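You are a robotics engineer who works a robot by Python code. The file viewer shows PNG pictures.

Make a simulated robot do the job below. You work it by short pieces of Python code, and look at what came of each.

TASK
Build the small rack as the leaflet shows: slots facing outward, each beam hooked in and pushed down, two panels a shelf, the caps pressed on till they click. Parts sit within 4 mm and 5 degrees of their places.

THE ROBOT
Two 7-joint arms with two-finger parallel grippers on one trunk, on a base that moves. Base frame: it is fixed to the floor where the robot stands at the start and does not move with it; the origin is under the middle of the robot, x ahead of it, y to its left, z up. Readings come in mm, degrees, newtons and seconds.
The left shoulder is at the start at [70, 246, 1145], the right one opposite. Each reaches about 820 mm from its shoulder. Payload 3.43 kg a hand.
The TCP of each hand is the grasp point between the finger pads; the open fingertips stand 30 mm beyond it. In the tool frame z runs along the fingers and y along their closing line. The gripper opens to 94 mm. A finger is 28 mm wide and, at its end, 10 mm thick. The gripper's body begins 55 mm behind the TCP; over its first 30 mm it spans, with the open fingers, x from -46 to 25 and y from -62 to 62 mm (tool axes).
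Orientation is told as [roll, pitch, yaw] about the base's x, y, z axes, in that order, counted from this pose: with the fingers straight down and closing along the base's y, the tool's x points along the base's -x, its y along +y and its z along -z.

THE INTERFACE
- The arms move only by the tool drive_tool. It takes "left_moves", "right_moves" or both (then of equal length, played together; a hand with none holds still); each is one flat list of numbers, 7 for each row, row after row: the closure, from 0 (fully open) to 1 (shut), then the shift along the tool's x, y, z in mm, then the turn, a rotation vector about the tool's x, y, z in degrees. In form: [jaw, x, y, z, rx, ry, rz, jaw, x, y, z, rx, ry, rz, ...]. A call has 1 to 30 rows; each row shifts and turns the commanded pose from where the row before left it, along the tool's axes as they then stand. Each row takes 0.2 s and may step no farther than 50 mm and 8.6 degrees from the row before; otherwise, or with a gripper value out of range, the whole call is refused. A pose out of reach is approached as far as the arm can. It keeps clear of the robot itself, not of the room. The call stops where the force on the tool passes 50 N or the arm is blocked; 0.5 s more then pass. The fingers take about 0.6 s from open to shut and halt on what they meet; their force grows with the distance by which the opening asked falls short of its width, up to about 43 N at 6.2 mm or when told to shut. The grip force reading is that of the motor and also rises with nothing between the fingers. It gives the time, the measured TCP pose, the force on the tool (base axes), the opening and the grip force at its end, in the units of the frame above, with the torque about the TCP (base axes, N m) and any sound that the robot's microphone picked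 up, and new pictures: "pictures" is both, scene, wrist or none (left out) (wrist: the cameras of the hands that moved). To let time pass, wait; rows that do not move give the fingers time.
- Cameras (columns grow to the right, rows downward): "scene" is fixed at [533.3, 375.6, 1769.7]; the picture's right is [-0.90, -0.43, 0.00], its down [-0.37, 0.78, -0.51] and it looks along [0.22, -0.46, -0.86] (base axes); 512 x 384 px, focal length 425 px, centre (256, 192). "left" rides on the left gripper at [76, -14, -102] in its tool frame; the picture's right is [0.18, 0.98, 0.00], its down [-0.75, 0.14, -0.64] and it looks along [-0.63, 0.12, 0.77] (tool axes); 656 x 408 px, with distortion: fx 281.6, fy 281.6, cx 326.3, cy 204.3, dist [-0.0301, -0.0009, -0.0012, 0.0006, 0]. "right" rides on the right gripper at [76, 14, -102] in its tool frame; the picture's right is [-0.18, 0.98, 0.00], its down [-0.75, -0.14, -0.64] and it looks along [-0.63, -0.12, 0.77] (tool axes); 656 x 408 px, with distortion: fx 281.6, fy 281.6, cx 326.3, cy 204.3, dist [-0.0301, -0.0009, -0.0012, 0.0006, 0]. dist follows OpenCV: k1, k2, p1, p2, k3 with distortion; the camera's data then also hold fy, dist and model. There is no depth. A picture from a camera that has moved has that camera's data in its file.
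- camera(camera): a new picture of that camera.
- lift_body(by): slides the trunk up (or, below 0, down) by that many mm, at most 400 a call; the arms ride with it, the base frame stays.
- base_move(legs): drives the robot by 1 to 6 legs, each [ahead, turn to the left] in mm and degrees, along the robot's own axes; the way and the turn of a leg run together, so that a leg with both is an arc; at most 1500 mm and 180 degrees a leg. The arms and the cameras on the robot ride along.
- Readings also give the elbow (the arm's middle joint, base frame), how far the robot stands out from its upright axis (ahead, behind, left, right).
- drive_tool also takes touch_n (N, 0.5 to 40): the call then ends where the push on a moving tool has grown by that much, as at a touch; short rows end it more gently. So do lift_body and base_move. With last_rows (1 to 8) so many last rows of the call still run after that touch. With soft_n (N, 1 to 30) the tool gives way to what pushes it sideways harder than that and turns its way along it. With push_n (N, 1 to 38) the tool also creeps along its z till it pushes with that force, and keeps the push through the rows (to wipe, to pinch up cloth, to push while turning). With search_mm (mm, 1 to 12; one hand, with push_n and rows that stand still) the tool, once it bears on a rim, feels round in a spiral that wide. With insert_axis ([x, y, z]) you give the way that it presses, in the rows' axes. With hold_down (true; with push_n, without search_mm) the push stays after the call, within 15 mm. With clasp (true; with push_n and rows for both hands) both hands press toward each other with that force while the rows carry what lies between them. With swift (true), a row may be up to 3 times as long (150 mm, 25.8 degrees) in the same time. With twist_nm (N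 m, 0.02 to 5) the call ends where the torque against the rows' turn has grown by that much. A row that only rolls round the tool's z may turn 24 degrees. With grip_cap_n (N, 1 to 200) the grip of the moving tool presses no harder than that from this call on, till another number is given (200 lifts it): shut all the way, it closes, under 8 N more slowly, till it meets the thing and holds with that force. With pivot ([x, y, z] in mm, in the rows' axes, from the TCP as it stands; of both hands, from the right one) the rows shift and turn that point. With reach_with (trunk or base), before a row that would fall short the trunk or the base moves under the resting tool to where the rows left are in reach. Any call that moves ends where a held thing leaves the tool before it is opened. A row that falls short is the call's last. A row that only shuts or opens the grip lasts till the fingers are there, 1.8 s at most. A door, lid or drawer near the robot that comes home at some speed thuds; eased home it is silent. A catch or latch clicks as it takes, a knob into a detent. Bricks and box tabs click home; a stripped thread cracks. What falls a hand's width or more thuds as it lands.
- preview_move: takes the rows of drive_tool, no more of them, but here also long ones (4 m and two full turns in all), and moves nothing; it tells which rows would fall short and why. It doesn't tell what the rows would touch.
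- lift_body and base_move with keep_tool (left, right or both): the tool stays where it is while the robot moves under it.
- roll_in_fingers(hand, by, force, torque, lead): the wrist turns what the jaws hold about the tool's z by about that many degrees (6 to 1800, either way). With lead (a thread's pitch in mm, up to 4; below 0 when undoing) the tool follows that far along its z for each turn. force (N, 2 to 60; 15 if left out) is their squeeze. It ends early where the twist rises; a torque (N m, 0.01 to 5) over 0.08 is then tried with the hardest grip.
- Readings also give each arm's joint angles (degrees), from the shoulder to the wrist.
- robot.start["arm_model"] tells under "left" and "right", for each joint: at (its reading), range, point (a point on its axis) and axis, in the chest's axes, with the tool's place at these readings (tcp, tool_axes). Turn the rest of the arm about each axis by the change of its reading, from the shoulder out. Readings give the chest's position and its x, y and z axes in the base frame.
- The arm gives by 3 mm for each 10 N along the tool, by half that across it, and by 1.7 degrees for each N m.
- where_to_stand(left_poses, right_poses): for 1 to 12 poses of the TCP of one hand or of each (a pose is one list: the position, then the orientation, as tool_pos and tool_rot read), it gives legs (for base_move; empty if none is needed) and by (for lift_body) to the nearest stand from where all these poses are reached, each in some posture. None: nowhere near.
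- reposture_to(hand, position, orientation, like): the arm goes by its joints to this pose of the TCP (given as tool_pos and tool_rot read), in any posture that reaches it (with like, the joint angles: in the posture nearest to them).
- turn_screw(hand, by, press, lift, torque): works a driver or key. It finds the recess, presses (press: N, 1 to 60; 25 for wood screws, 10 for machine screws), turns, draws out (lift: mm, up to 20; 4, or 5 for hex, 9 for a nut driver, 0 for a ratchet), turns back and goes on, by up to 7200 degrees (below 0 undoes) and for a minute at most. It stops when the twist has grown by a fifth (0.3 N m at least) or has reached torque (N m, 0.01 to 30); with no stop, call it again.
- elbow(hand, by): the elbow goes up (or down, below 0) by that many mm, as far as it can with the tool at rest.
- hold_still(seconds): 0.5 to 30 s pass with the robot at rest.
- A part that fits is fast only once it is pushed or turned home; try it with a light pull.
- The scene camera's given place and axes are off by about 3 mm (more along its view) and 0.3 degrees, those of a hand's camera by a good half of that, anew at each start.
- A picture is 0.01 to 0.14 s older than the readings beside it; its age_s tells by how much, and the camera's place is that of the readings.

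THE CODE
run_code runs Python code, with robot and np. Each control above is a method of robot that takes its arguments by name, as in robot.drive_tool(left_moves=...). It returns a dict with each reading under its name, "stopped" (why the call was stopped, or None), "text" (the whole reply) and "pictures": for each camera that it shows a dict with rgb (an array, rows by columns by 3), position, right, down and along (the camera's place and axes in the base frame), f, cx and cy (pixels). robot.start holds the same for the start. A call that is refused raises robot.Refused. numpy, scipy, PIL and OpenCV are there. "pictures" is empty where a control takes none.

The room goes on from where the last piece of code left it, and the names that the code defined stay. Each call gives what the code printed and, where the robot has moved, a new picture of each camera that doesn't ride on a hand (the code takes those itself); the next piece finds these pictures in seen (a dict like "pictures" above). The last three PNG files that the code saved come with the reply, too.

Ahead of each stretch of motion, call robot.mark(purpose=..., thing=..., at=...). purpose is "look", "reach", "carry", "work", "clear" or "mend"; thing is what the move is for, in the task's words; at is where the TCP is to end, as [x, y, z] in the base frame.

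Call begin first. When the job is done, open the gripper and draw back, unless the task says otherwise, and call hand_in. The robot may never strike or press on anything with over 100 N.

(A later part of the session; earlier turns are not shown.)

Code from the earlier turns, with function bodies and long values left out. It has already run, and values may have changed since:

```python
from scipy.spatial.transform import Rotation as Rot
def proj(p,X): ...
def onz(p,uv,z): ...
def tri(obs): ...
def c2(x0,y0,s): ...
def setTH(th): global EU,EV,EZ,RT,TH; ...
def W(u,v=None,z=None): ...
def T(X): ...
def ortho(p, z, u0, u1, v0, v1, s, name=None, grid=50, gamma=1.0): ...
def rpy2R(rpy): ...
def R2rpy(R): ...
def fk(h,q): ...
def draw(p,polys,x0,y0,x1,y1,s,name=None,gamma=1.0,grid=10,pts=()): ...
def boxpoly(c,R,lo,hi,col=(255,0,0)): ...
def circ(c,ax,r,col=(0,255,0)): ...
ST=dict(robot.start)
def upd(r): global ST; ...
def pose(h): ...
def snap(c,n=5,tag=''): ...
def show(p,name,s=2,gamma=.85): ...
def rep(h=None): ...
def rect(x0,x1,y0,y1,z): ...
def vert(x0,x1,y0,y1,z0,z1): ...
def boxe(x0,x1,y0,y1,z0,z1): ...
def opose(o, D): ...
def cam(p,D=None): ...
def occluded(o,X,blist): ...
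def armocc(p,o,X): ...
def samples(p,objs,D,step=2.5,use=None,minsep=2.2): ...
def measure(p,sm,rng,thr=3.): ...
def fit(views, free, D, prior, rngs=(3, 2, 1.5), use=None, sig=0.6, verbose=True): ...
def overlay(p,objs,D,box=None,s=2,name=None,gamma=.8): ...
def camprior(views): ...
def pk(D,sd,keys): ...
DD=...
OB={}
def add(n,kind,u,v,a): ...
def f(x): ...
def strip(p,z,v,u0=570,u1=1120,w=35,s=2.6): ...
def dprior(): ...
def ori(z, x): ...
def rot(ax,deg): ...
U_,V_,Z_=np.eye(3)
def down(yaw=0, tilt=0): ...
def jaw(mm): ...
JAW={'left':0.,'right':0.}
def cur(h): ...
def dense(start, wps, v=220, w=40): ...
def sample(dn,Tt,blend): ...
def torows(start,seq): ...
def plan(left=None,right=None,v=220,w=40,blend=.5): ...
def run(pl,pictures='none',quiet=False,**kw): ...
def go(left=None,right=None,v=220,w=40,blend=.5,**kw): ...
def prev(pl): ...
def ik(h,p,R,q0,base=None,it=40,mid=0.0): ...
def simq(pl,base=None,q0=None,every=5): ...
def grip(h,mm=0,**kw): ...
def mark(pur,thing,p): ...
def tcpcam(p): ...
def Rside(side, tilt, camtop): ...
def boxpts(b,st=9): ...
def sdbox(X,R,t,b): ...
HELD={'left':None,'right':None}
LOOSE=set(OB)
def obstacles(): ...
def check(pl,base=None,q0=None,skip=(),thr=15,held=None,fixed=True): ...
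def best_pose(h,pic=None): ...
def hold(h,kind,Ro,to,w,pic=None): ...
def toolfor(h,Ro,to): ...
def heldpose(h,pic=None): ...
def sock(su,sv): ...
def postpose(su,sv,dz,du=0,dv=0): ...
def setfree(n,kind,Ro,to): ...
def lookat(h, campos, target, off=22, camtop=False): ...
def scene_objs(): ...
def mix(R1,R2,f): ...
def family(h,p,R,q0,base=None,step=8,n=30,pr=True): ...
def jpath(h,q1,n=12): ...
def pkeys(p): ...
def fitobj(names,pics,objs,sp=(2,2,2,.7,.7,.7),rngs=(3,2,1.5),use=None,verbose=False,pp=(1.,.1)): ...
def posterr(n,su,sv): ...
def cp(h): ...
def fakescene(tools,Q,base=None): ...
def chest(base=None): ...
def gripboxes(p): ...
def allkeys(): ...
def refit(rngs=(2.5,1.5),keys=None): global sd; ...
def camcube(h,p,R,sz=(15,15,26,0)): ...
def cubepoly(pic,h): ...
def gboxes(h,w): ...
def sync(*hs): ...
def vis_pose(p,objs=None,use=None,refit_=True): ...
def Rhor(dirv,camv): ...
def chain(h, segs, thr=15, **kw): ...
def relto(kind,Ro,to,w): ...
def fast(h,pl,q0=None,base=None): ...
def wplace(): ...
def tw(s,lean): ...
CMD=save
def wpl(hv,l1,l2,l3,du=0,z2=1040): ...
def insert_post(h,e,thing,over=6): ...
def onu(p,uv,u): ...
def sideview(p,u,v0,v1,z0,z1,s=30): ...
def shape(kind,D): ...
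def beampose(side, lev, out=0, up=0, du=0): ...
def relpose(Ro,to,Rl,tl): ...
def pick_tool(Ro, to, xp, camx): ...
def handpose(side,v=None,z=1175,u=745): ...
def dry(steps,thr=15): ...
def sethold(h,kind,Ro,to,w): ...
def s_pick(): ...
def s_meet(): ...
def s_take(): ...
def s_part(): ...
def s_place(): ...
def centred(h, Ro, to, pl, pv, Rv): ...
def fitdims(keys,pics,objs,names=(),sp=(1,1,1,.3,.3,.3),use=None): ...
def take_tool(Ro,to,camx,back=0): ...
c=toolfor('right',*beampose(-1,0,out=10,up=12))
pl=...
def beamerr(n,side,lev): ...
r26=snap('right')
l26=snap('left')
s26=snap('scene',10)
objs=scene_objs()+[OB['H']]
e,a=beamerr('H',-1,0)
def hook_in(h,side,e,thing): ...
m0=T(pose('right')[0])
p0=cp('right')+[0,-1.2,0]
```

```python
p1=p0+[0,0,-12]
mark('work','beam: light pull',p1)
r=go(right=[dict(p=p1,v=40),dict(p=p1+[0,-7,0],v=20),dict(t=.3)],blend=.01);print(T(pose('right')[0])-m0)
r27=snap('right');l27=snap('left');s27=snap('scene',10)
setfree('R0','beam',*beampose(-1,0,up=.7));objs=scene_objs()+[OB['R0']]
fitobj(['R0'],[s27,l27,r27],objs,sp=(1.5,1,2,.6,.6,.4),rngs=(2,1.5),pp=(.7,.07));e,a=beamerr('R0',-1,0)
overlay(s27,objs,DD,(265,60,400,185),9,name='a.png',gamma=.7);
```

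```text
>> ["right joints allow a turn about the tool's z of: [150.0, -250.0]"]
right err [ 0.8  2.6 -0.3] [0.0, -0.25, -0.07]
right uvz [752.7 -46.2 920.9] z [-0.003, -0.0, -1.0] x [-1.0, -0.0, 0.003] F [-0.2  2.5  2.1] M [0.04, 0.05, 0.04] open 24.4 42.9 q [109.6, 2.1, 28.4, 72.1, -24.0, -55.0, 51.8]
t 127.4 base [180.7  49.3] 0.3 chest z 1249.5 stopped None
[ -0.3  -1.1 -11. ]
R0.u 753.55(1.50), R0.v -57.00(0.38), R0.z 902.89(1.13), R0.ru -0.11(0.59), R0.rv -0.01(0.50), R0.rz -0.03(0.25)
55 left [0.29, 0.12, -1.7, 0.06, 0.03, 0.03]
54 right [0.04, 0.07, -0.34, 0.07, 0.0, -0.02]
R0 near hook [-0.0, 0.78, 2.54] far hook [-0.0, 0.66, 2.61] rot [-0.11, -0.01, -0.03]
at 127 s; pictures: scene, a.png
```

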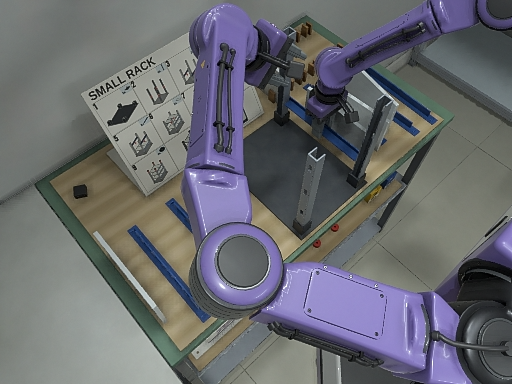

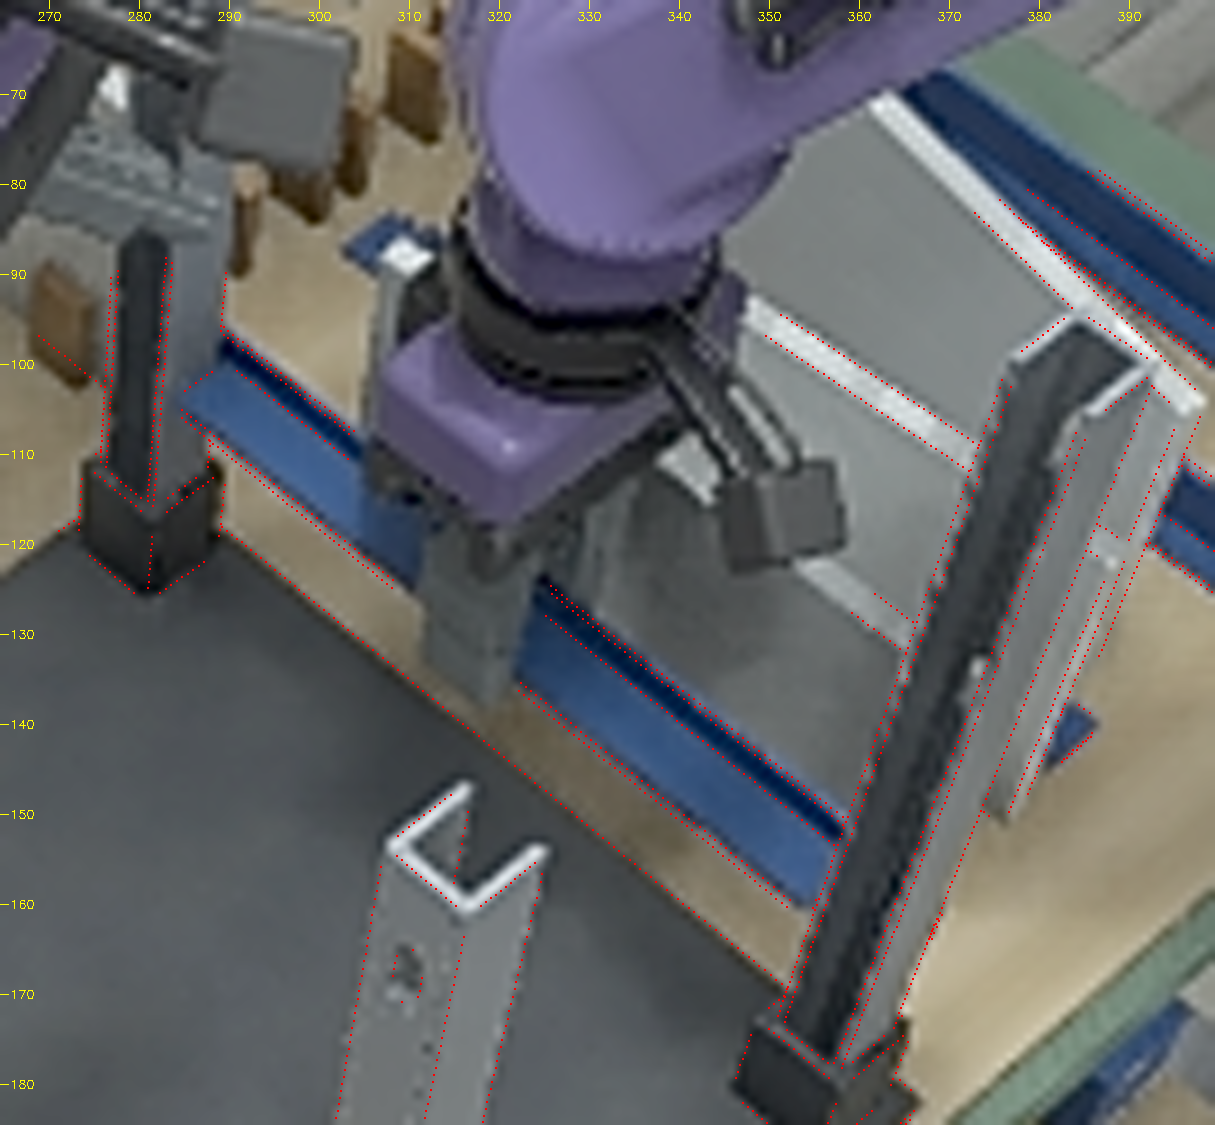

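```python
mark('clear','beam (lowest, right side)',cp('right')+[0,0,90])
go(right=[dict(p=cp('right')+[0,2,1.5],t=.2),dict(j=jaw(40),t=.4)],blend=.1,quiet=True)
HELD['right']=None;setfree('R0','beam',*beampose(-1,0,up=.7));LOOSE.add('R0');sync('right','left')
def beam_steps(name,side,xp,camx,via_pick,via_meet,placer_via=()):
    P_,Q_=('left','right') if side<0 else('right','left');S_={}
    Ro,to=opose(OB[name],DD);pk_=pick_tool(Ro,to,xp,camx);Rh,th=handpose(side);cx=-1 if side<0 else 1
    def s_pick(): return dict(name='pick',**{P_:via_pick(pk_)+[dict(pk_,p=pk_['p']+[0,0,50],j=jaw(22)),dict(pk_,v=100)]})
    def s_meet():
        sethold(P_,'beam',Ro,to,3);LOOSE.discard(name);JAW[P_]=1;hp=toolfor(P_,Rh,th);tk=take_tool(Rh,th,cx,back=45)
        return dict(name='meet',**{P_:[dict(p=pk_['p']+[0,0,60],v=150)]+via_meet(pk_,hp)+[hp],Q_:list(placer_via)+[dict(tk,j=jaw(46))]})
    def s_take(): return dict(name='take',**{Q_:[dict(take_tool(Rh,th,cx),v=90)]})
    return s_pick,s_meet,s_take
p0=cp('right')
vp=lambda k:[dict(p=p0+[0,0,75],v=150),dict(p=(745,-130,1020),R=down(30)),dict(p=(720,-290,1010),R=down(115),j=jaw(22)),dict(k,p=k['p']+[0,0,120])]
vm=lambda k,hp:[dict(p=(715,-370,1030),R=down(170)),dict(p=(760,-270,1170),R=down(90)),dict(p=(785,-130,1215),R=mix(down(0),hp['R'],.3))]
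st=beam_steps('m6',1,-42,1,vp,vm)
def s_part():
    Rh,th=handpose(1);sethold('left','beam',Rh,th,24);HELD['right']=None;JAW['left']=1;JAW['right']=jaw(20);p,R=cur('right')
    return dict(name='part',right=[dict(p=T(p-R[:,2]*45),v=120)])
def s_place():
    a=toolfor('left',*beampose(1,0,out=20,up=275));b=toolfor('left',*beampose(1,0,out=16,up=60));c=toolfor('left',*beampose(1,0,out=10,up=12))
    return dict(name='place',left=[a,dict(a,p=a['p']+[0,0,-50]),b,dict(c,v=100)])
dry(list(st)+[s_part,s_place],thr=25)
```

```text
>> ["right joints allow a turn about the tool's z of: [150.0, -250.0]"]
pick rows 32 ik err 0.0 joint margin {'right': [26, 2, 0]} end q {'right': [91, 56, 49, 76, -61, -61, -146]}
  near: right tip-m6 3.0@31; right tip-R0 3.5@0; right tip-table 5.0@31; right finger-m6 9.4@31; right finger-n3 12.4@0; right finger-R0 13.6@0; right tip-n3 19.4@0; right cam-PNR 20.6@4
meet rows 33 ik err 0.0 joint margin {'left': [61, 1, 32], 'right': [27, 7, 0]} end q {'left': [109, 39, 81, 83, -19, -77, 59], 'right': [124, 14, 45, 67, 18, -67, 33]}
  near: right held-table 6.4@0; right tip-table 11.4@0; left tip-right_finger 19.4@32; right finger-left_tip 19.4@32; left tip-right_held 23.4@32; right held-left_tip 23.4@32
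take rows 5 ik err 0.0 joint margin {'left': [59, 2, 4]} end q {'left': [106, 36, 80, 83, -23, -71, 58]}
  near: left tip-right_held 10.5@3; right held-left_tip 10.5@4; left finger-right_held 10.5@4; right held-left_finger 10.5@4; left finger-right_finger 12.0@3; right finger-left_finger 12.0@3; left tip-right_finger 13.0@3; right finger-left_tip 13.0@3; left finger-right_tip 15.5@4; right tip-left_finger 15.5@4; left tip-right_tip 16.4@4; right tip-left_tip 16.4@4
part rows 5 ik err 0.0 joint margin {'right': [37, 2, 0]} end q {'right': [127, 17, 45, 67, 19, -72, 36]}
  near: left held-right_tip 6.9@0; right tip-left_held 6.9@0; left held-right_finger 10.1@0; right finger-left_held 10.1@0; left finger-right_finger 12.0@0; right finger-left_finger 12.0@0; left tip-right_finger 13.0@0; left finger-right_tip 13.0@0; right tip-left_finger 13.0@0; right finger-left_tip 13.0@0; left tip-right_tip 14.0@0; right tip-left_tip 14.0@0
place rows 16 ik err 0.0 joint margin {'left': [43, 2, 14]} end q {'left': [97, 20, 58, 74, -54, -74, 69]}
  near: left held-PNL 3.0@8; left held-PFL 3.8@13; left finger-right_tip 16.8@0; right tip-left_finger 16.8@0; left tip-right_tip 22.8@0; right tip-left_tip 22.8@0
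at 129 s; pictures: scene
```

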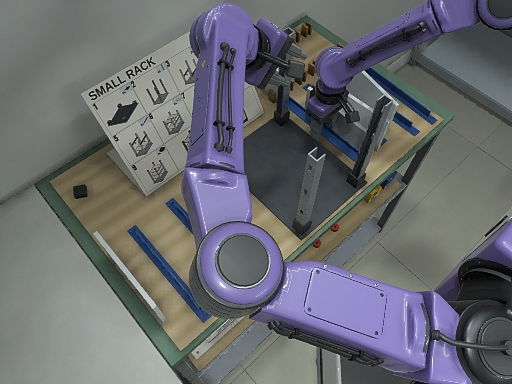

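```python
def approach(h,pk_,via,thing,w=42,dz=50,op=22,other=None):
    mark('reach',thing,pk_['p'])
    d={h:via+[dict(pk_,p=pk_['p']-T(pk_['R'][:,2])*dz,j=jaw(op))]};d.update(other or {})
    pl=plan(**d,w=w);check(pl,thr=12);r=prev(pl);assert 'every row' in r['text']
    run(pl);p=snap(h);pv,Rv=vis_pose(p);print('vis',T(pv)-cp(h),np.round(T(Rot.from_matrix(Rv@pk_['R'].T).as_rotvec(degrees=True)),2).tolist());return p,pv,Rv
Ro,to=opose(OB['m6'],DD);pk_=pick_tool(Ro,to,-42,1)
r28,pv,Rv=approach('right',pk_,vp(pk_),'beam (lowest, left side)')
overlay(r28,scene_objs(),DD,name='a.png');s28=snap('scene',10);l28=snap('left')
fitobj(['R0','PNR'],[s28,l28],scene_objs(),sp=(1,1,2,.6,.6,.4),rngs=(2,1.5),pp=(.7,.07));beamerr('R0',-1,0);posterr('PNR',-1,-1)
overlay(s28,scene_objs(),DD,(265,60,400,185),9,name='b.png',gamma=.7);
```

```text
rows 28 ik err 0.0 joint margin {'right': [26, 2, 0]} end q {'right': [99, 60, 49, 82, -60, -68, -142]}
  near: right tip-R0 3.4@0
28 rows: every row is in reach
>> ["right joints allow a turn about the tool's z of: [360.0, -30.0]"]
right err [0.1 2.8 1. ] [-0.4, 0.02, -0.11]
right uvz [ 702.1 -375.4  896.3] z [-0.0, -0.007, -1.0] x [0.999, -0.042, 0.0] F [-0.6  1.   0.1] M [0.01, -0.07, 0.01] open 22.7 0.2 q [100.2, 59.9, 48.2, 82.4, -60.9, -68.6, -140.8]
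t 134.7 base [180.6  49.4] 0.3 chest z 1247.4 stopped None
57 right [0.14, 0.4, 0.39, 0.01, -0.04, 0.04]
vis [-0.6  2.3  0.7] [-0.46, 0.05, -0.09]
R0.u 753.55(1.00), R0.v -57.95(0.79), R0.z 901.44(1.30), R0.ru -0.02(0.60), R0.rv 0.01(0.50), R0.rz 0.01(0.33)
PNR.u 613.64(0.82), PNR.v -32.00(0.95), PNR.z 814.98(1.85), PNR.ru -0.17(0.48), PNR.rv 0.03(0.29), PNR.rz 0.01(0.40)
59 left [0.57, 0.2, -0.1, 0.02, -0.01, 0.02]
R0 near hook [0.0, -0.25, 1.15] far hook [0.0, -0.22, 1.11] rot [-0.02, 0.01, 0.01]
PNR foot offset [0.05, 0.1, -0.3] tilt [-0.17, 0.03, 0.01]
at 135 s; pictures: scene, a.png, b.png
```

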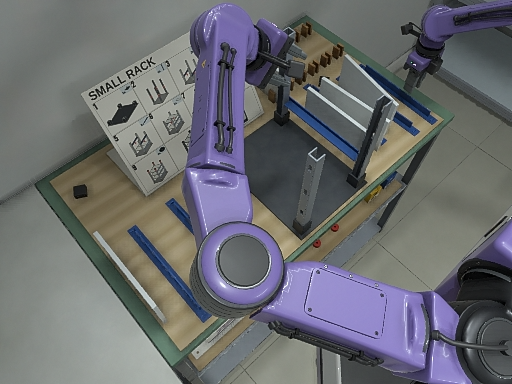

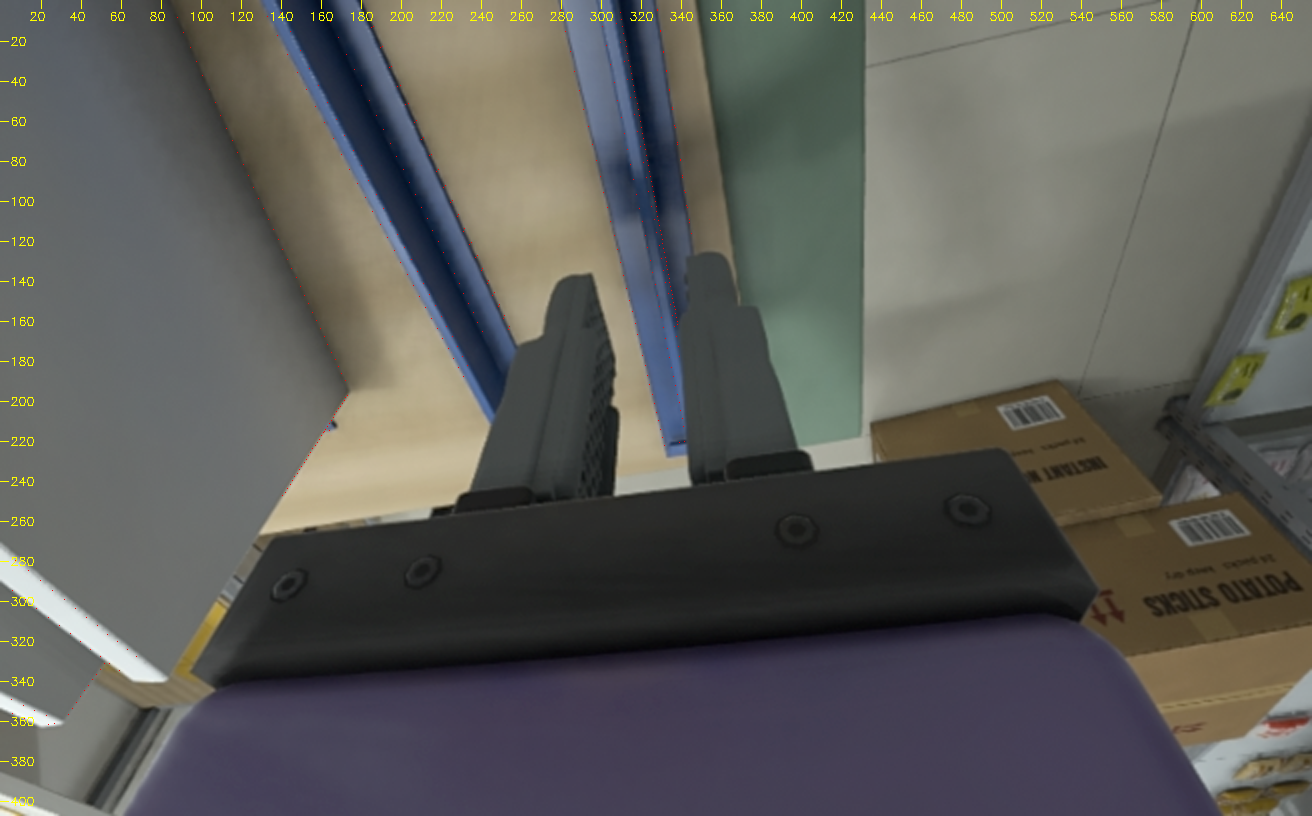

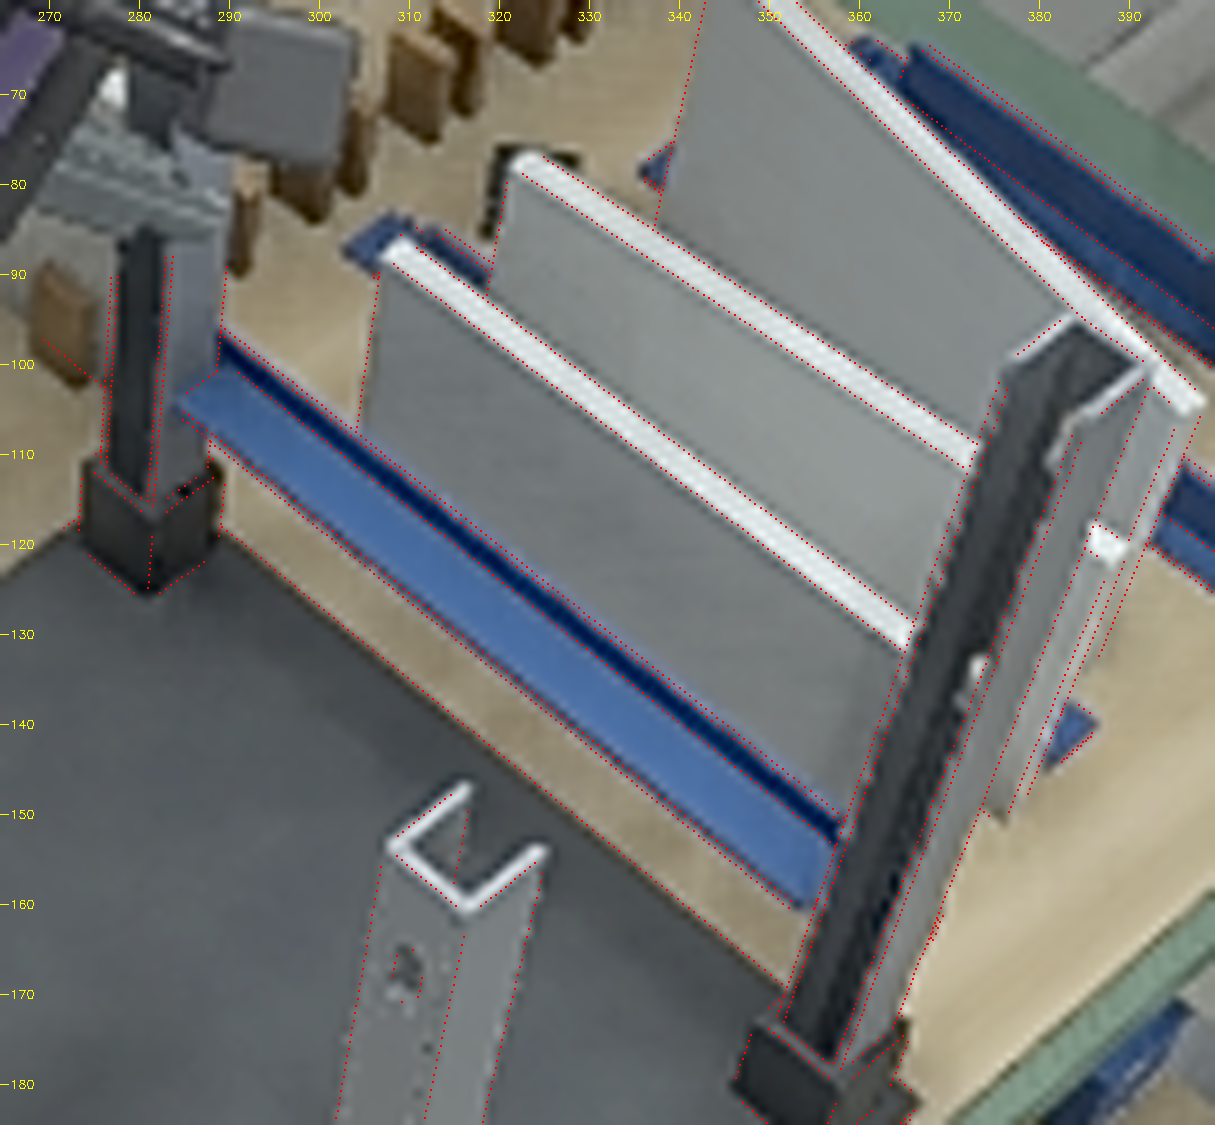

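```python
def grasp_ledge(h,name,pk_,pv,Rv,xp):
    CMD[h]=(pv,cur(h)[1] if np.degrees(Rot.from_matrix(Rv@cur(h)[1].T).magnitude())<.6 else Rv)
    go(**{h:[dict(pk_,v=100)]},blend=.3)
    p=snap(h);pv,Rv=vis_pose(p);print('at grip',T(pv)-pk_['p'])
    grip(h,0);assert 2<ST[h+'_opening']<5
    Ro,to=opose(OB[name],DD);y=Rv[:,1]*np.sign(Rv[:,1]@Ro[:,1]);c=to+Ro@np.array([xp,DD['lY'],15])
    z=Ro[:,2]-y*(Ro[:,2]@y);z/=np.linalg.norm(z);R2=np.stack([np.cross(y,z),y,z],1);to=c-R2@np.array([xp,DD['lY'],15])
    to=centred(h,R2,to,(xp,DD['lY'],15),pv,Rv);CMD[h]=(pv,Rv);sethold(h,'beam',R2,to,3);LOOSE.discard(name)
def meet(side,via,placer_via=(),w=42):
    P_,Q_=('left','right') if side<0 else('right','left');Rh,th=handpose(side);cx=-1 if side<0 else 1
    hp=toolfor(P_,Rh,th);tk=take_tool(Rh,th,cx,back=45);k=dict(p=cp(P_),R=cur(P_)[1])
    d={P_:[dict(p=k['p']+[0,0,60],v=150)]+via(k,hp)+[hp]}
    if np.linalg.norm(cp(Q_)-tk['p'])>6: d[Q_]=list(placer_via)+[dict(tk,j=jaw(46))]
    pl=plan(**d,w=w);check(pl,thr=25);r=prev(pl);assert 'every row' in r['text']
    mark('carry','beam: to the other hand',hp['p']);run(pl)
    a=snap(P_);b=snap(Q_);s=snap('scene')
    setfree('H','beam',*heldpose(P_,a));objs=scene_objs()+[OB['H']];t0_=np.array([DD['H.u'],DD['H.v'],DD['H.z']])
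    fitobj([],[a,b],scene_objs(),pp=(.7,.07))
    pv,Rv=vis_pose(a,refit_=False);setfree('H','beam',Rv@HELD[P_]['R'],pv+Rv@HELD[P_]['t']);objs=scene_objs()+[OB['H']]
    fitobj(['H'],[a,b,s],objs,sp=(.7,1,1,.3,.3,.3),pp=(.7,.07),rngs=(2.5,1.5));print('shift',np.array([DD['H.u'],DD['H.v'],DD['H.z']])-t0_)
    overlay(b,objs,DD,name='a.png');return b
grasp_ledge('right','m6',pk_,pv,Rv,-42)
l29=meet(1,vm)
```

```text
>> ["right joints allow a turn about the tool's z of: [360.0, -30.0]"]
right err [ 0.4 -0.9  1.5] [-0.4, -0.08, -0.11]
right uvz [ 702.4 -379.1  846.8] z [0.001, -0.007, -1.0] x [0.999, -0.042, 0.002] F [ 0.4  0.3 -0.2] M [-0.01, -0.0, -0.02] open 22.7 0.1 q [92.8, 55.4, 47.8, 76.0, -60.8, -60.9, -145.4]
t 136.2 base [180.6  49.4] 0.3 chest z 1247.4 stopped None
60 right [0.72, 0.59, -0.06, 0.02, -0.02, -0.01]
at grip [ 0.8 -0.3 -0.2]
right grip 3.3 42.7 F [ 0.3 -0.9 -0.2] stopped None
rows 32 ik err 0.0 joint margin {'right': [27, 7, 0]} end q {'right': [125, 13, 44, 67, 20, -67, 33]}
  near: right held-table 6.3@0; right tip-table 11.1@0; left tip-right_finger 21.4@31; right finger-left_tip 21.4@31
32 rows: every row is in reach
>> ["right joints allow a turn about the tool's z of: [260.0, -180.0]"]
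>> ["right joints allow a turn about the tool's z of: [150.0, -240.0]"]
right err [-1.3 -1.3  3.1] [0.0, -0.11, -0.01]
right uvz [ 784.9   55.9 1203.5] z [-0.001, 0.707, -0.707] x [-1.0, -0.002, 0.0] F [-0.5  0.8 -1.8] M [-0.05, -0.04, -0.01] open 3.3 43.4 q [125.0, 14.1, 44.7, 67.6, 18.9, -66.7, 33.1]
t 144.3 base [180.6  49.4] 0.3 chest z 1249.2 stopped None
61 right [-0.38, -0.52, -0.21, -0.01, 0.02, -0.07]
62 left [0.6, 0.07, 0.03, 0.03, -0.02, 0.04]
H.u 743.43(0.59), H.v 80.42(0.28), H.z 1177.70(0.34), H.ru 0.07(0.22), H.rv -0.02(0.20), H.rz -0.05(0.17)
61 right [-0.39, -0.58, -0.18, -0.0, 0.02, -0.06]
62 left [0.67, 0.29, -0.17, 0.01, -0.02, 0.02]
shift [-0.2  0.8 -1. ]
at 144 s; pictures: scene, a.png
```

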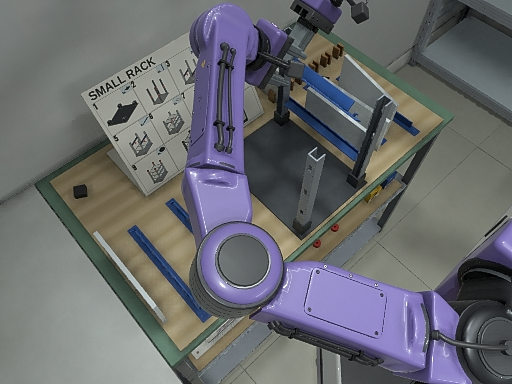

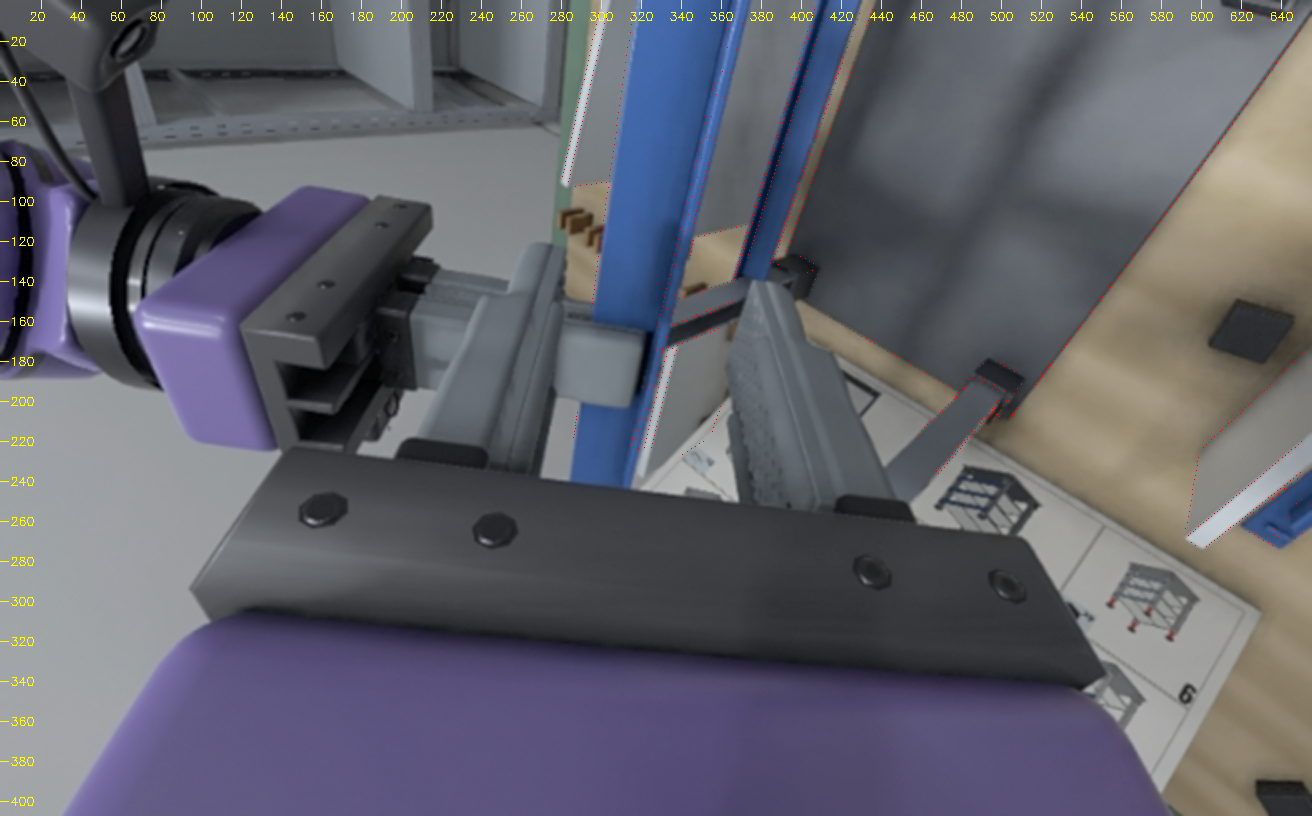

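```python
def take(side,b):
    P_,Q_=('left','right') if side<0 else('right','left');cx=-1 if side<0 else 1
    Rb,tb=opose(OB['H'],DD);pv,Rv=vis_pose(b,refit_=False);CMD[Q_]=(pv,Rv);tk=take_tool(Rb,tb,cx)
    mark('reach','beam: take over',tk['p']);go(**{Q_:[dict(tk,v=90)]},blend=.3)
    grip(Q_,0);assert 22.5<ST[Q_+'_opening']<26;print('other hand F',T(ST[P_+'_wrist_force']))
    p=snap(Q_);pv,Rv=vis_pose(p);p2,_=pose(Q_);pv=(pv*2+p2)/3;CMD[Q_]=(pv,Rv)
    y=Rv[:,1];zb=y*np.sign(y@Rb[:,2]);xb=Rb[:,0]-zb*(Rb[:,0]@zb);xb/=np.linalg.norm(xb);Rb2=np.stack([xb,np.cross(zb,xb),zb],1)
    sethold(Q_,'beam',Rb2,centred(Q_,Rb2,tb,(0,0,12.5),pv,Rv),24.4);HELD[P_]=None;print(HELD[Q_]['t'])
    p,R=cur(P_);mark('clear','beam: first hand lets go',T(p-R[:,2]*32))
    go(**{P_:[dict(j=jaw(20),t=.4),dict(p=T(p-R[:,2]*32),v=110)]},blend=.2,quiet=True)
def lower_beam(side,lev,other,thing):
    P_,Q_=('left','right') if side<0 else('right','left');top=275-90*lev
    a=toolfor(Q_,*beampose(side,lev,out=20,up=top));b=toolfor(Q_,*beampose(side,lev,out=17,up=45));c=toolfor(Q_,*beampose(side,lev,out=10,up=11))
    wq=[a,dict(a,p=a['p']+[0,0,-40])]+([b] if top-40>50 else [])+[dict(c,v=100)]
    pl=plan(**{Q_:wq,P_:other});check(pl,thr=20);r=prev(pl);assert 'every row' in r['text']
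    mark('carry',thing,c['p']);run(pl)
    q=snap(Q_);p=snap(P_);s=snap('scene',10)
    fitobj([],[q,p],scene_objs(),pp=(.7,.07));pv,Rv=vis_pose(q,refit_=False);pv=(pv*2+pose(Q_)[0])/3
    setfree('H','beam',Rv@HELD[Q_]['R'],pv+Rv@HELD[Q_]['t']);objs=scene_objs()+[OB['H']];beamerr('H',side,lev)
    fitobj(['H'],[s,p,q],objs,sp=(1.2,1,1,.4,.4,.4),rngs=(2,1.5),pp=(.7,.07));e,a=beamerr('H',side,lev)
    overlay(s,objs,DD,(190,20,400,250),5,name='a.png',gamma=.7);overlay(p,objs,DD,name='b.png');return e,a,(s,p,q)
take(1,l29)
p,R=cur('right')
e,a,pics=lower_beam(1,0,[dict(p=T(p-R[:,2]*30)),dict(p=(760,-130,1150),R=rot(U_,40)@down(0),j=jaw(34))],'beam (lowest, left side)')
```

```text
>> ["left joints allow a turn about the tool's z of: [260.0, -160.0]"]
left err [-1.6  0.3 -0.2] [-0.17, 0.02, 0.15]
left uvz [ 741.9   85.3 1199.8] z [0.001, -0.708, -0.706] x [-1.0, -0.002, 0.0] F [-0.2  0.  -0.8] M [0.02, 0.03, 0.03] open 46.1 0.1 q [107.2, 35.9, 79.8, 83.9, -22.6, -70.8, 57.6]
t 145.7 base [180.6  49.4] 0.3 chest z 1249.2 stopped None
left grip 24.4 43.1 F [-0.7  1.8 -0.8] stopped None
other hand F [ 1.1 -0.7 -0.4]
64 left [0.5, -1.05, -0.62, -0.05, -0.03, 0.01]
[-0.2 12.5 19. ]
>> ["right joints allow a turn about the tool's z of: [150.0, -250.0]"]
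rows 16 ik err 0.0 joint margin {'left': [43, 2, 15], 'right': [39, 1, 10]} end q {'left': [97, 20, 57, 74, -53, -74, 69], 'right': [131, 36, 34, 81, 11, -72, 24]}
  near: left held-PNL 3.0@8; left held-PFL 3.8@13; left finger-right_tip 13.5@0; right tip-left_finger 13.5@0; left tip-right_tip 15.7@0; right tip-left_tip 15.7@0; left held-right_tip 16.7@0; right tip-left_held 16.7@0
16 rows: every row is in reach
>> ["left joints allow a turn about the tool's z of: [250.0, -150.0]", "right joints allow a turn about the tool's z of: [170.0, -230.0]"]
left err [ 0.4  1.7 -0.3] [0.1, 0.01, -0.37]
left uvz [753.5 169.5 930. ] z [0.0, 0.002, -1.0] x [-1.0, 0.005, 0.0] F [ 0.7 -0.   0.4] M [-0.01, 0.01, 0.0] open 24.4 43.0 q [97.3, 19.9, 56.3, 74.2, -52.8, -73.7, 68.3]
t 152.1 base [180.6  49.4] 0.3 chest z 1246.9 stopped None
right err [ 1.2 -1.9  2.3] [0.3, -0.3, 0.1]
right uvz [ 761.2 -131.9 1152.3] z [0.003, 0.647, -0.763] x [-1.0, -0.002, -0.005] F [ 0.3 -0.5  0.2] M [0.03, -0.01, 0.0] open 34.0 0.0 q [131.3, 36.2, 33.3, 81.5, 11.6, -72.0, 23.4]
t 152.1 base [180.6  49.4] 0.3 chest z 1246.9 stopped None
65 left [0.52, -0.68, -0.24, 0.08, -0.03, -0.08]
66 right [0.05, 0.42, 0.09, 0.04, 0.03, 0.02]
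H near hook [0.88, 11.94, 10.97] far hook [0.88, 10.46, 10.83] rot [0.11, 0.03, -0.3]
H.u 754.90(0.80), H.v 181.30(0.22), H.z 910.49(0.50), H.ru 0.08(0.38), H.rv -0.00(0.28), H.rz -0.10(0.15)
66 right [0.03, 0.39, 0.12, 0.05, 0.03, 0.03]
65 left [0.53, -0.71, -0.22, 0.08, -0.02, -0.08]
H near hook [1.63, 11.99, 10.23] far hook [1.63, 10.0, 10.1] rot [0.19, 0.03, -0.41]
at 152 s; pictures: scene, a.png, b.png
```

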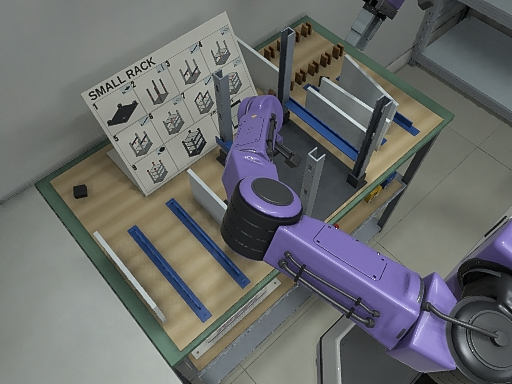

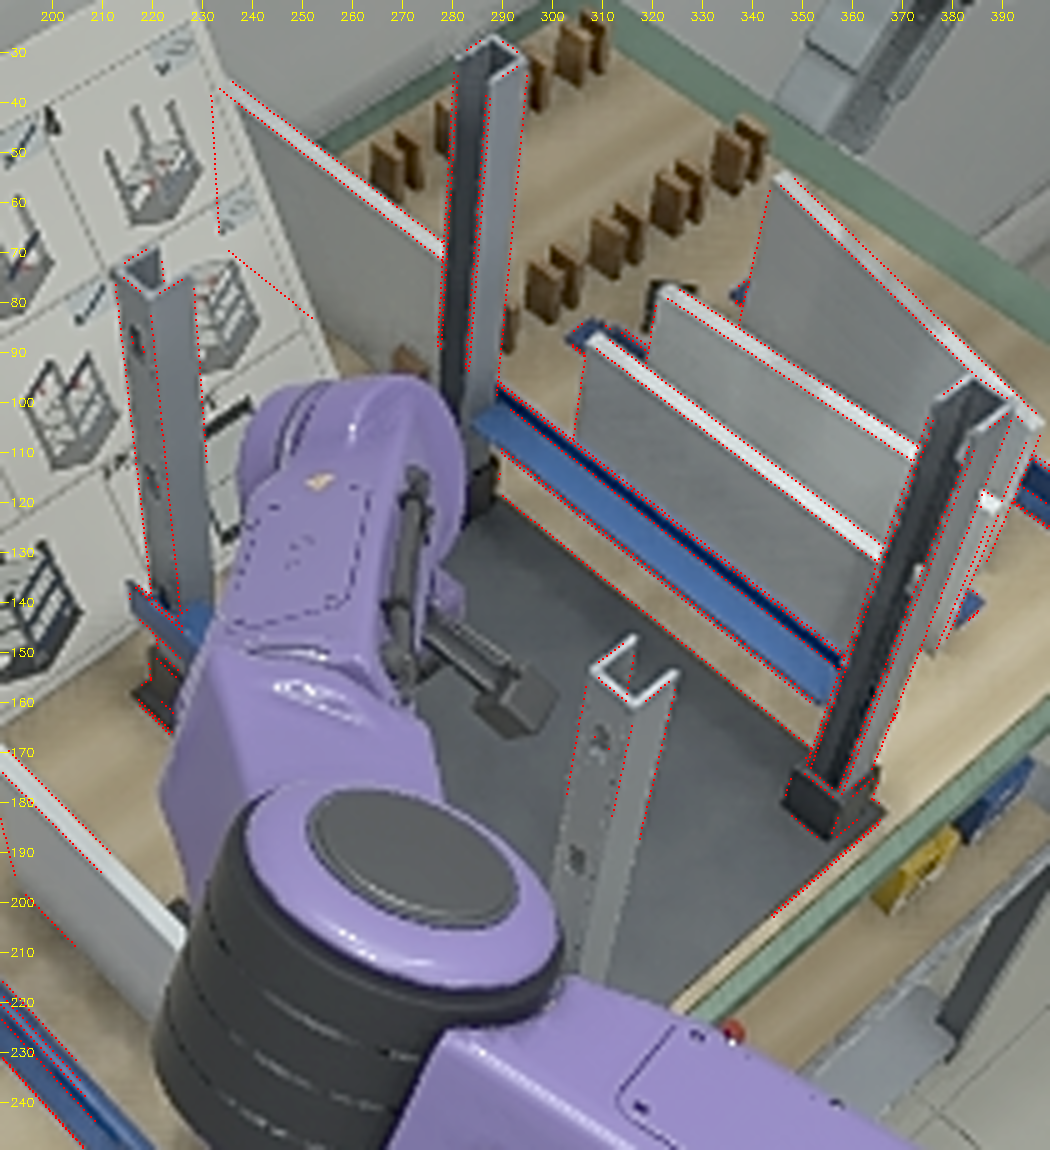

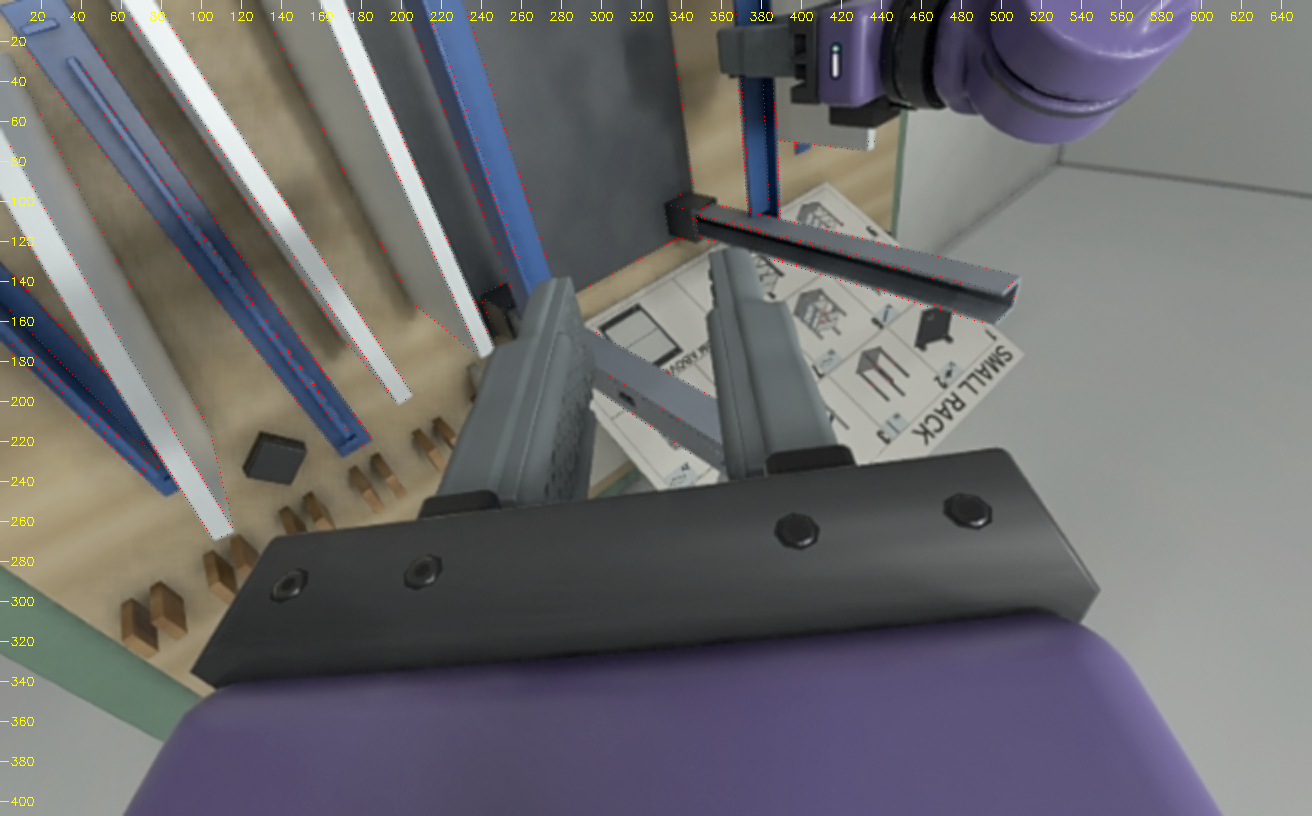

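```python
import inspect
r=hook_in('left',1,[1.3,e[1],e[2]+0.8],'lowest left beam');rep('left')
s=snap('scene',6);q=snap('left');p=snap('right')
fitobj([],[q,p],scene_objs(),pp=(.7,.07));pv,Rv=vis_pose(q,refit_=False)
setfree('H','beam',Rv@HELD['left']['R'],pv+Rv@HELD['left']['t']);objs=scene_objs()+[OB['H']];beamerr('H',1,0)
fitobj(['H'],[s,p,q],objs,sp=(1.2,1,1,.4,.4,.4),rngs=(2,1.5),pp=(.7,.07));print(beamerr('H',1,0))
overlay(s,objs,DD,(190,20,400,250),5,name='a.png',gamma=.7);overlay(q,objs,DD,name='b.png')
```

```text
>> ["left joints allow a turn about the tool's z of: [250.0, -150.0]"]
left err [1.5 3.2 0.7] [0.3, 0.01, 0.13]
left uvz [753.3 157.5 932.1] z [-0.0, 0.005, -1.0] x [-1.0, -0.003, 0.0] F [0.  4.3 0.5] M [0.08, 0.04, 0.09] open 24.4 43.0 q [97.4, 18.2, 56.8, 73.6, -52.3, -74.6, 70.0]
t 153.7 base [180.6  49.4] 0.3 chest z 1244.7 stopped None
travel [ -0.2 -12.    2.1] wanted [-1.3, np.float64(-10.99119737055345), np.float64(1.0333164928945955)]
left uvz [753.3 157.5 932.1] z [-0.0, 0.005, -1.0] x [-1.0, -0.003, 0.0] F [0.  4.3 0.5] M [0.08, 0.04, 0.09] open 24.4 43.0 q [97.4, 18.2, 56.8, 73.6, -52.3, -74.6, 70.0]
t 153.7 base [180.6  49.4] 0.3 chest z 1244.7 stopped None
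69 left [1.01, -0.81, -0.84, 0.04, -0.01, -0.01]
70 right [-0.33, -0.54, 0.53, 0.03, 0.0, 0.04]
H near hook [0.08, -0.3, 12.93] far hook [0.08, -0.64, 12.59] rot [0.34, 0.07, -0.07]
H.u 753.87(0.89), H.v 169.82(0.23), H.z 912.32(0.51), H.ru 0.08(0.38), H.rv 0.03(0.28), H.rz -0.14(0.16)
70 right [-0.35, -0.56, 0.6, 0.03, -0.0, 0.04]
69 left [1.01, -0.89, -0.83, 0.04, -0.01, -0.01]
H near hook [0.61, 0.04, 12.22] far hook [0.61, -1.01, 11.76] rot [0.42, 0.09, -0.22]
(array([ 0.6, -0.5, 12. ]), array([ 0.4,  0.1, -0.2]))
at 154 s; pictures: scene, a.png, b.png
```

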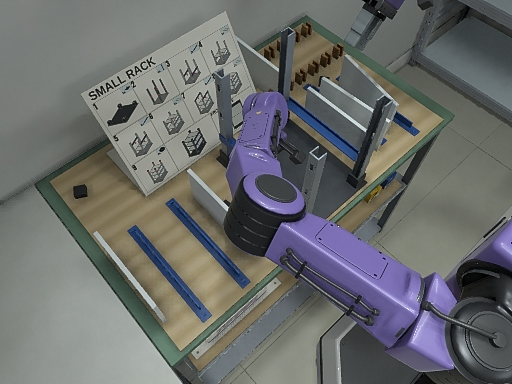

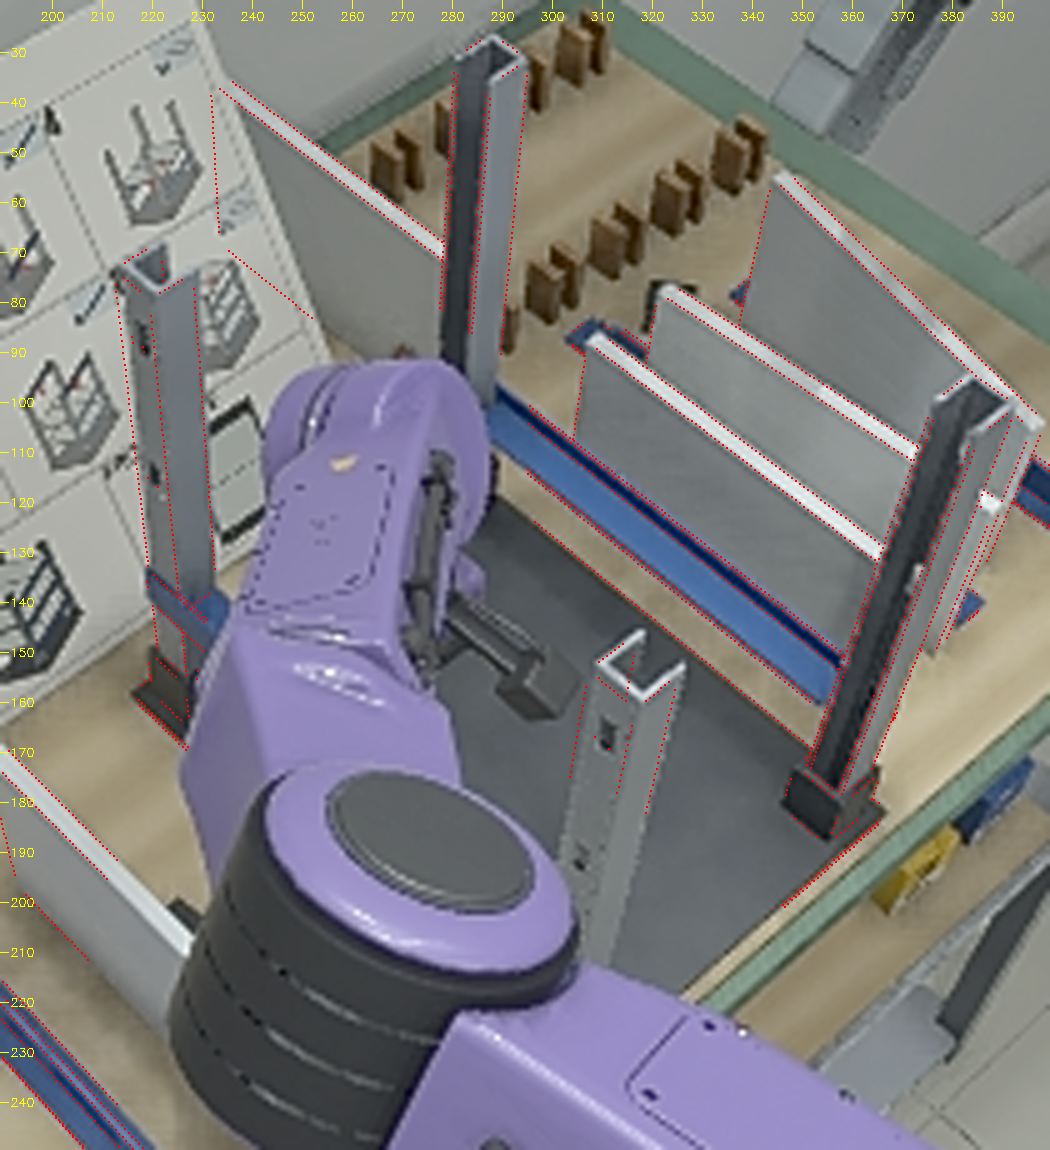

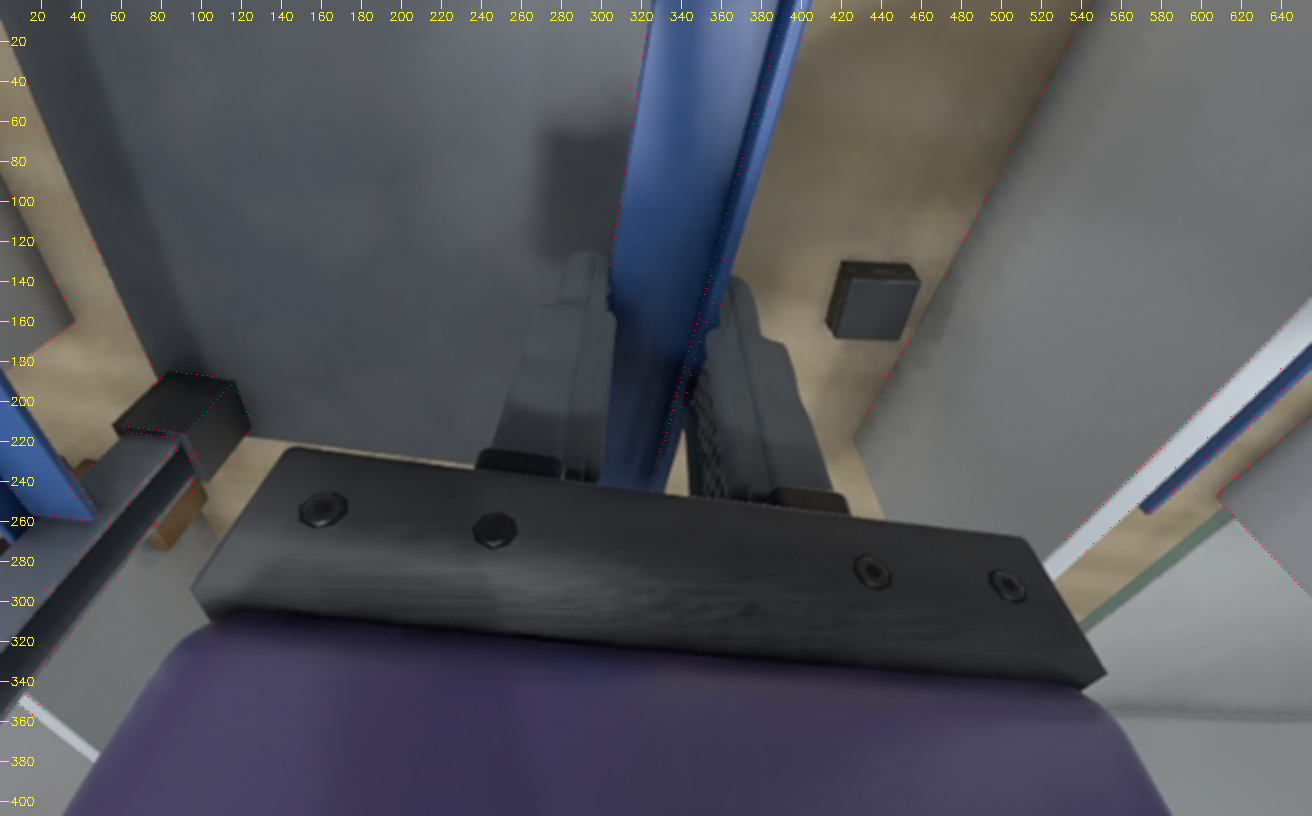

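```python
m0=T(pose('left')[0]);p0=cp('left')
mark('work','lowest left beam: push down',p0+[0,1,-22])
r=go(left=[dict(p=p0+[0,1,-2],t=.2),dict(p=p0+[0,1,-22],v=22)],blend=.01);rep('left');print(T(pose('left')[0])-m0, r.get('sound'), r['text'][-600:])
q=snap('left');pv,Rv=vis_pose(q);setfree('H','beam',Rv@HELD['left']['R'],pv+Rv@HELD['left']['t']);beamerr('H',1,0)
```

```text
>> ["left joints allow a turn about the tool's z of: [250.0, -150.0]"]
left err [ 2.5  2.6 11.5] [0.4, -0.19, -0.07]
left uvz [754.3 157.9 920.9] z [0.003, 0.007, -1.0] x [-1.0, -0.0, -0.003] F [ 1.8  5.3 20.1] M [0.29, 0.26, 0.07] open 24.4 42.9 q [96.2, 17.3, 56.0, 71.9, -52.7, -73.3, 69.0]
t 155.3 base [180.6  49.4] 0.3 chest z 1246.0 stopped None
left uvz [754.3 157.9 920.9] z [0.003, 0.007, -1.0] x [-1.0, -0.0, -0.003] F [ 1.8  5.3 20.1] M [0.29, 0.26, 0.07] open 24.4 42.9 q [96.2, 17.3, 56.0, 71.9, -52.7, -73.3, 69.0]
t 155.3 base [180.6  49.4] 0.3 chest z 1246.0 stopped None
[  1.    0.4 -11.2] None pos: [647.6, -411.2, 1151.6]
right_tool_rot: [40.3, -0.3, -22.6]
right_wrist_force: [0.1, 0.2, 0.0]
right_moment: [-0.01, 0.03, 0.0]
right_opening: 34.0
right_grasp_force: 0.1
right_joint angles: [131.4, 36.2, 33.3, 81.5, 11.7, -72.2, 23.5]
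right_elbow: [284.1, -501.4, 1387.6]
left joints allow a turn about the tool's z of: [250.0, -150.0]
trunk travel left (down, up): [-828.0, 12.0]
robot x, y, heading: [185.7, -24.1, -22.4]
stands out: [628.0, 272.0, 389.0, 481.0]
chest position: [185.3, -22.1, 1246.0]
chest axes: [[0.9239, -0.3827, 0.0021], [0.3827, 0.9239, -0.0004], [-0.0018, 0.0012, 1.0]]
71 left [2.38, -0.12, 0.49, 0.03, -0.11, 0.06]
H near hook [0.3, -0.51, 1.58] far hook [0.3, -0.84, 2.33] rot [0.5, -0.15, -0.07]
at 155 s; pictures: scene
```

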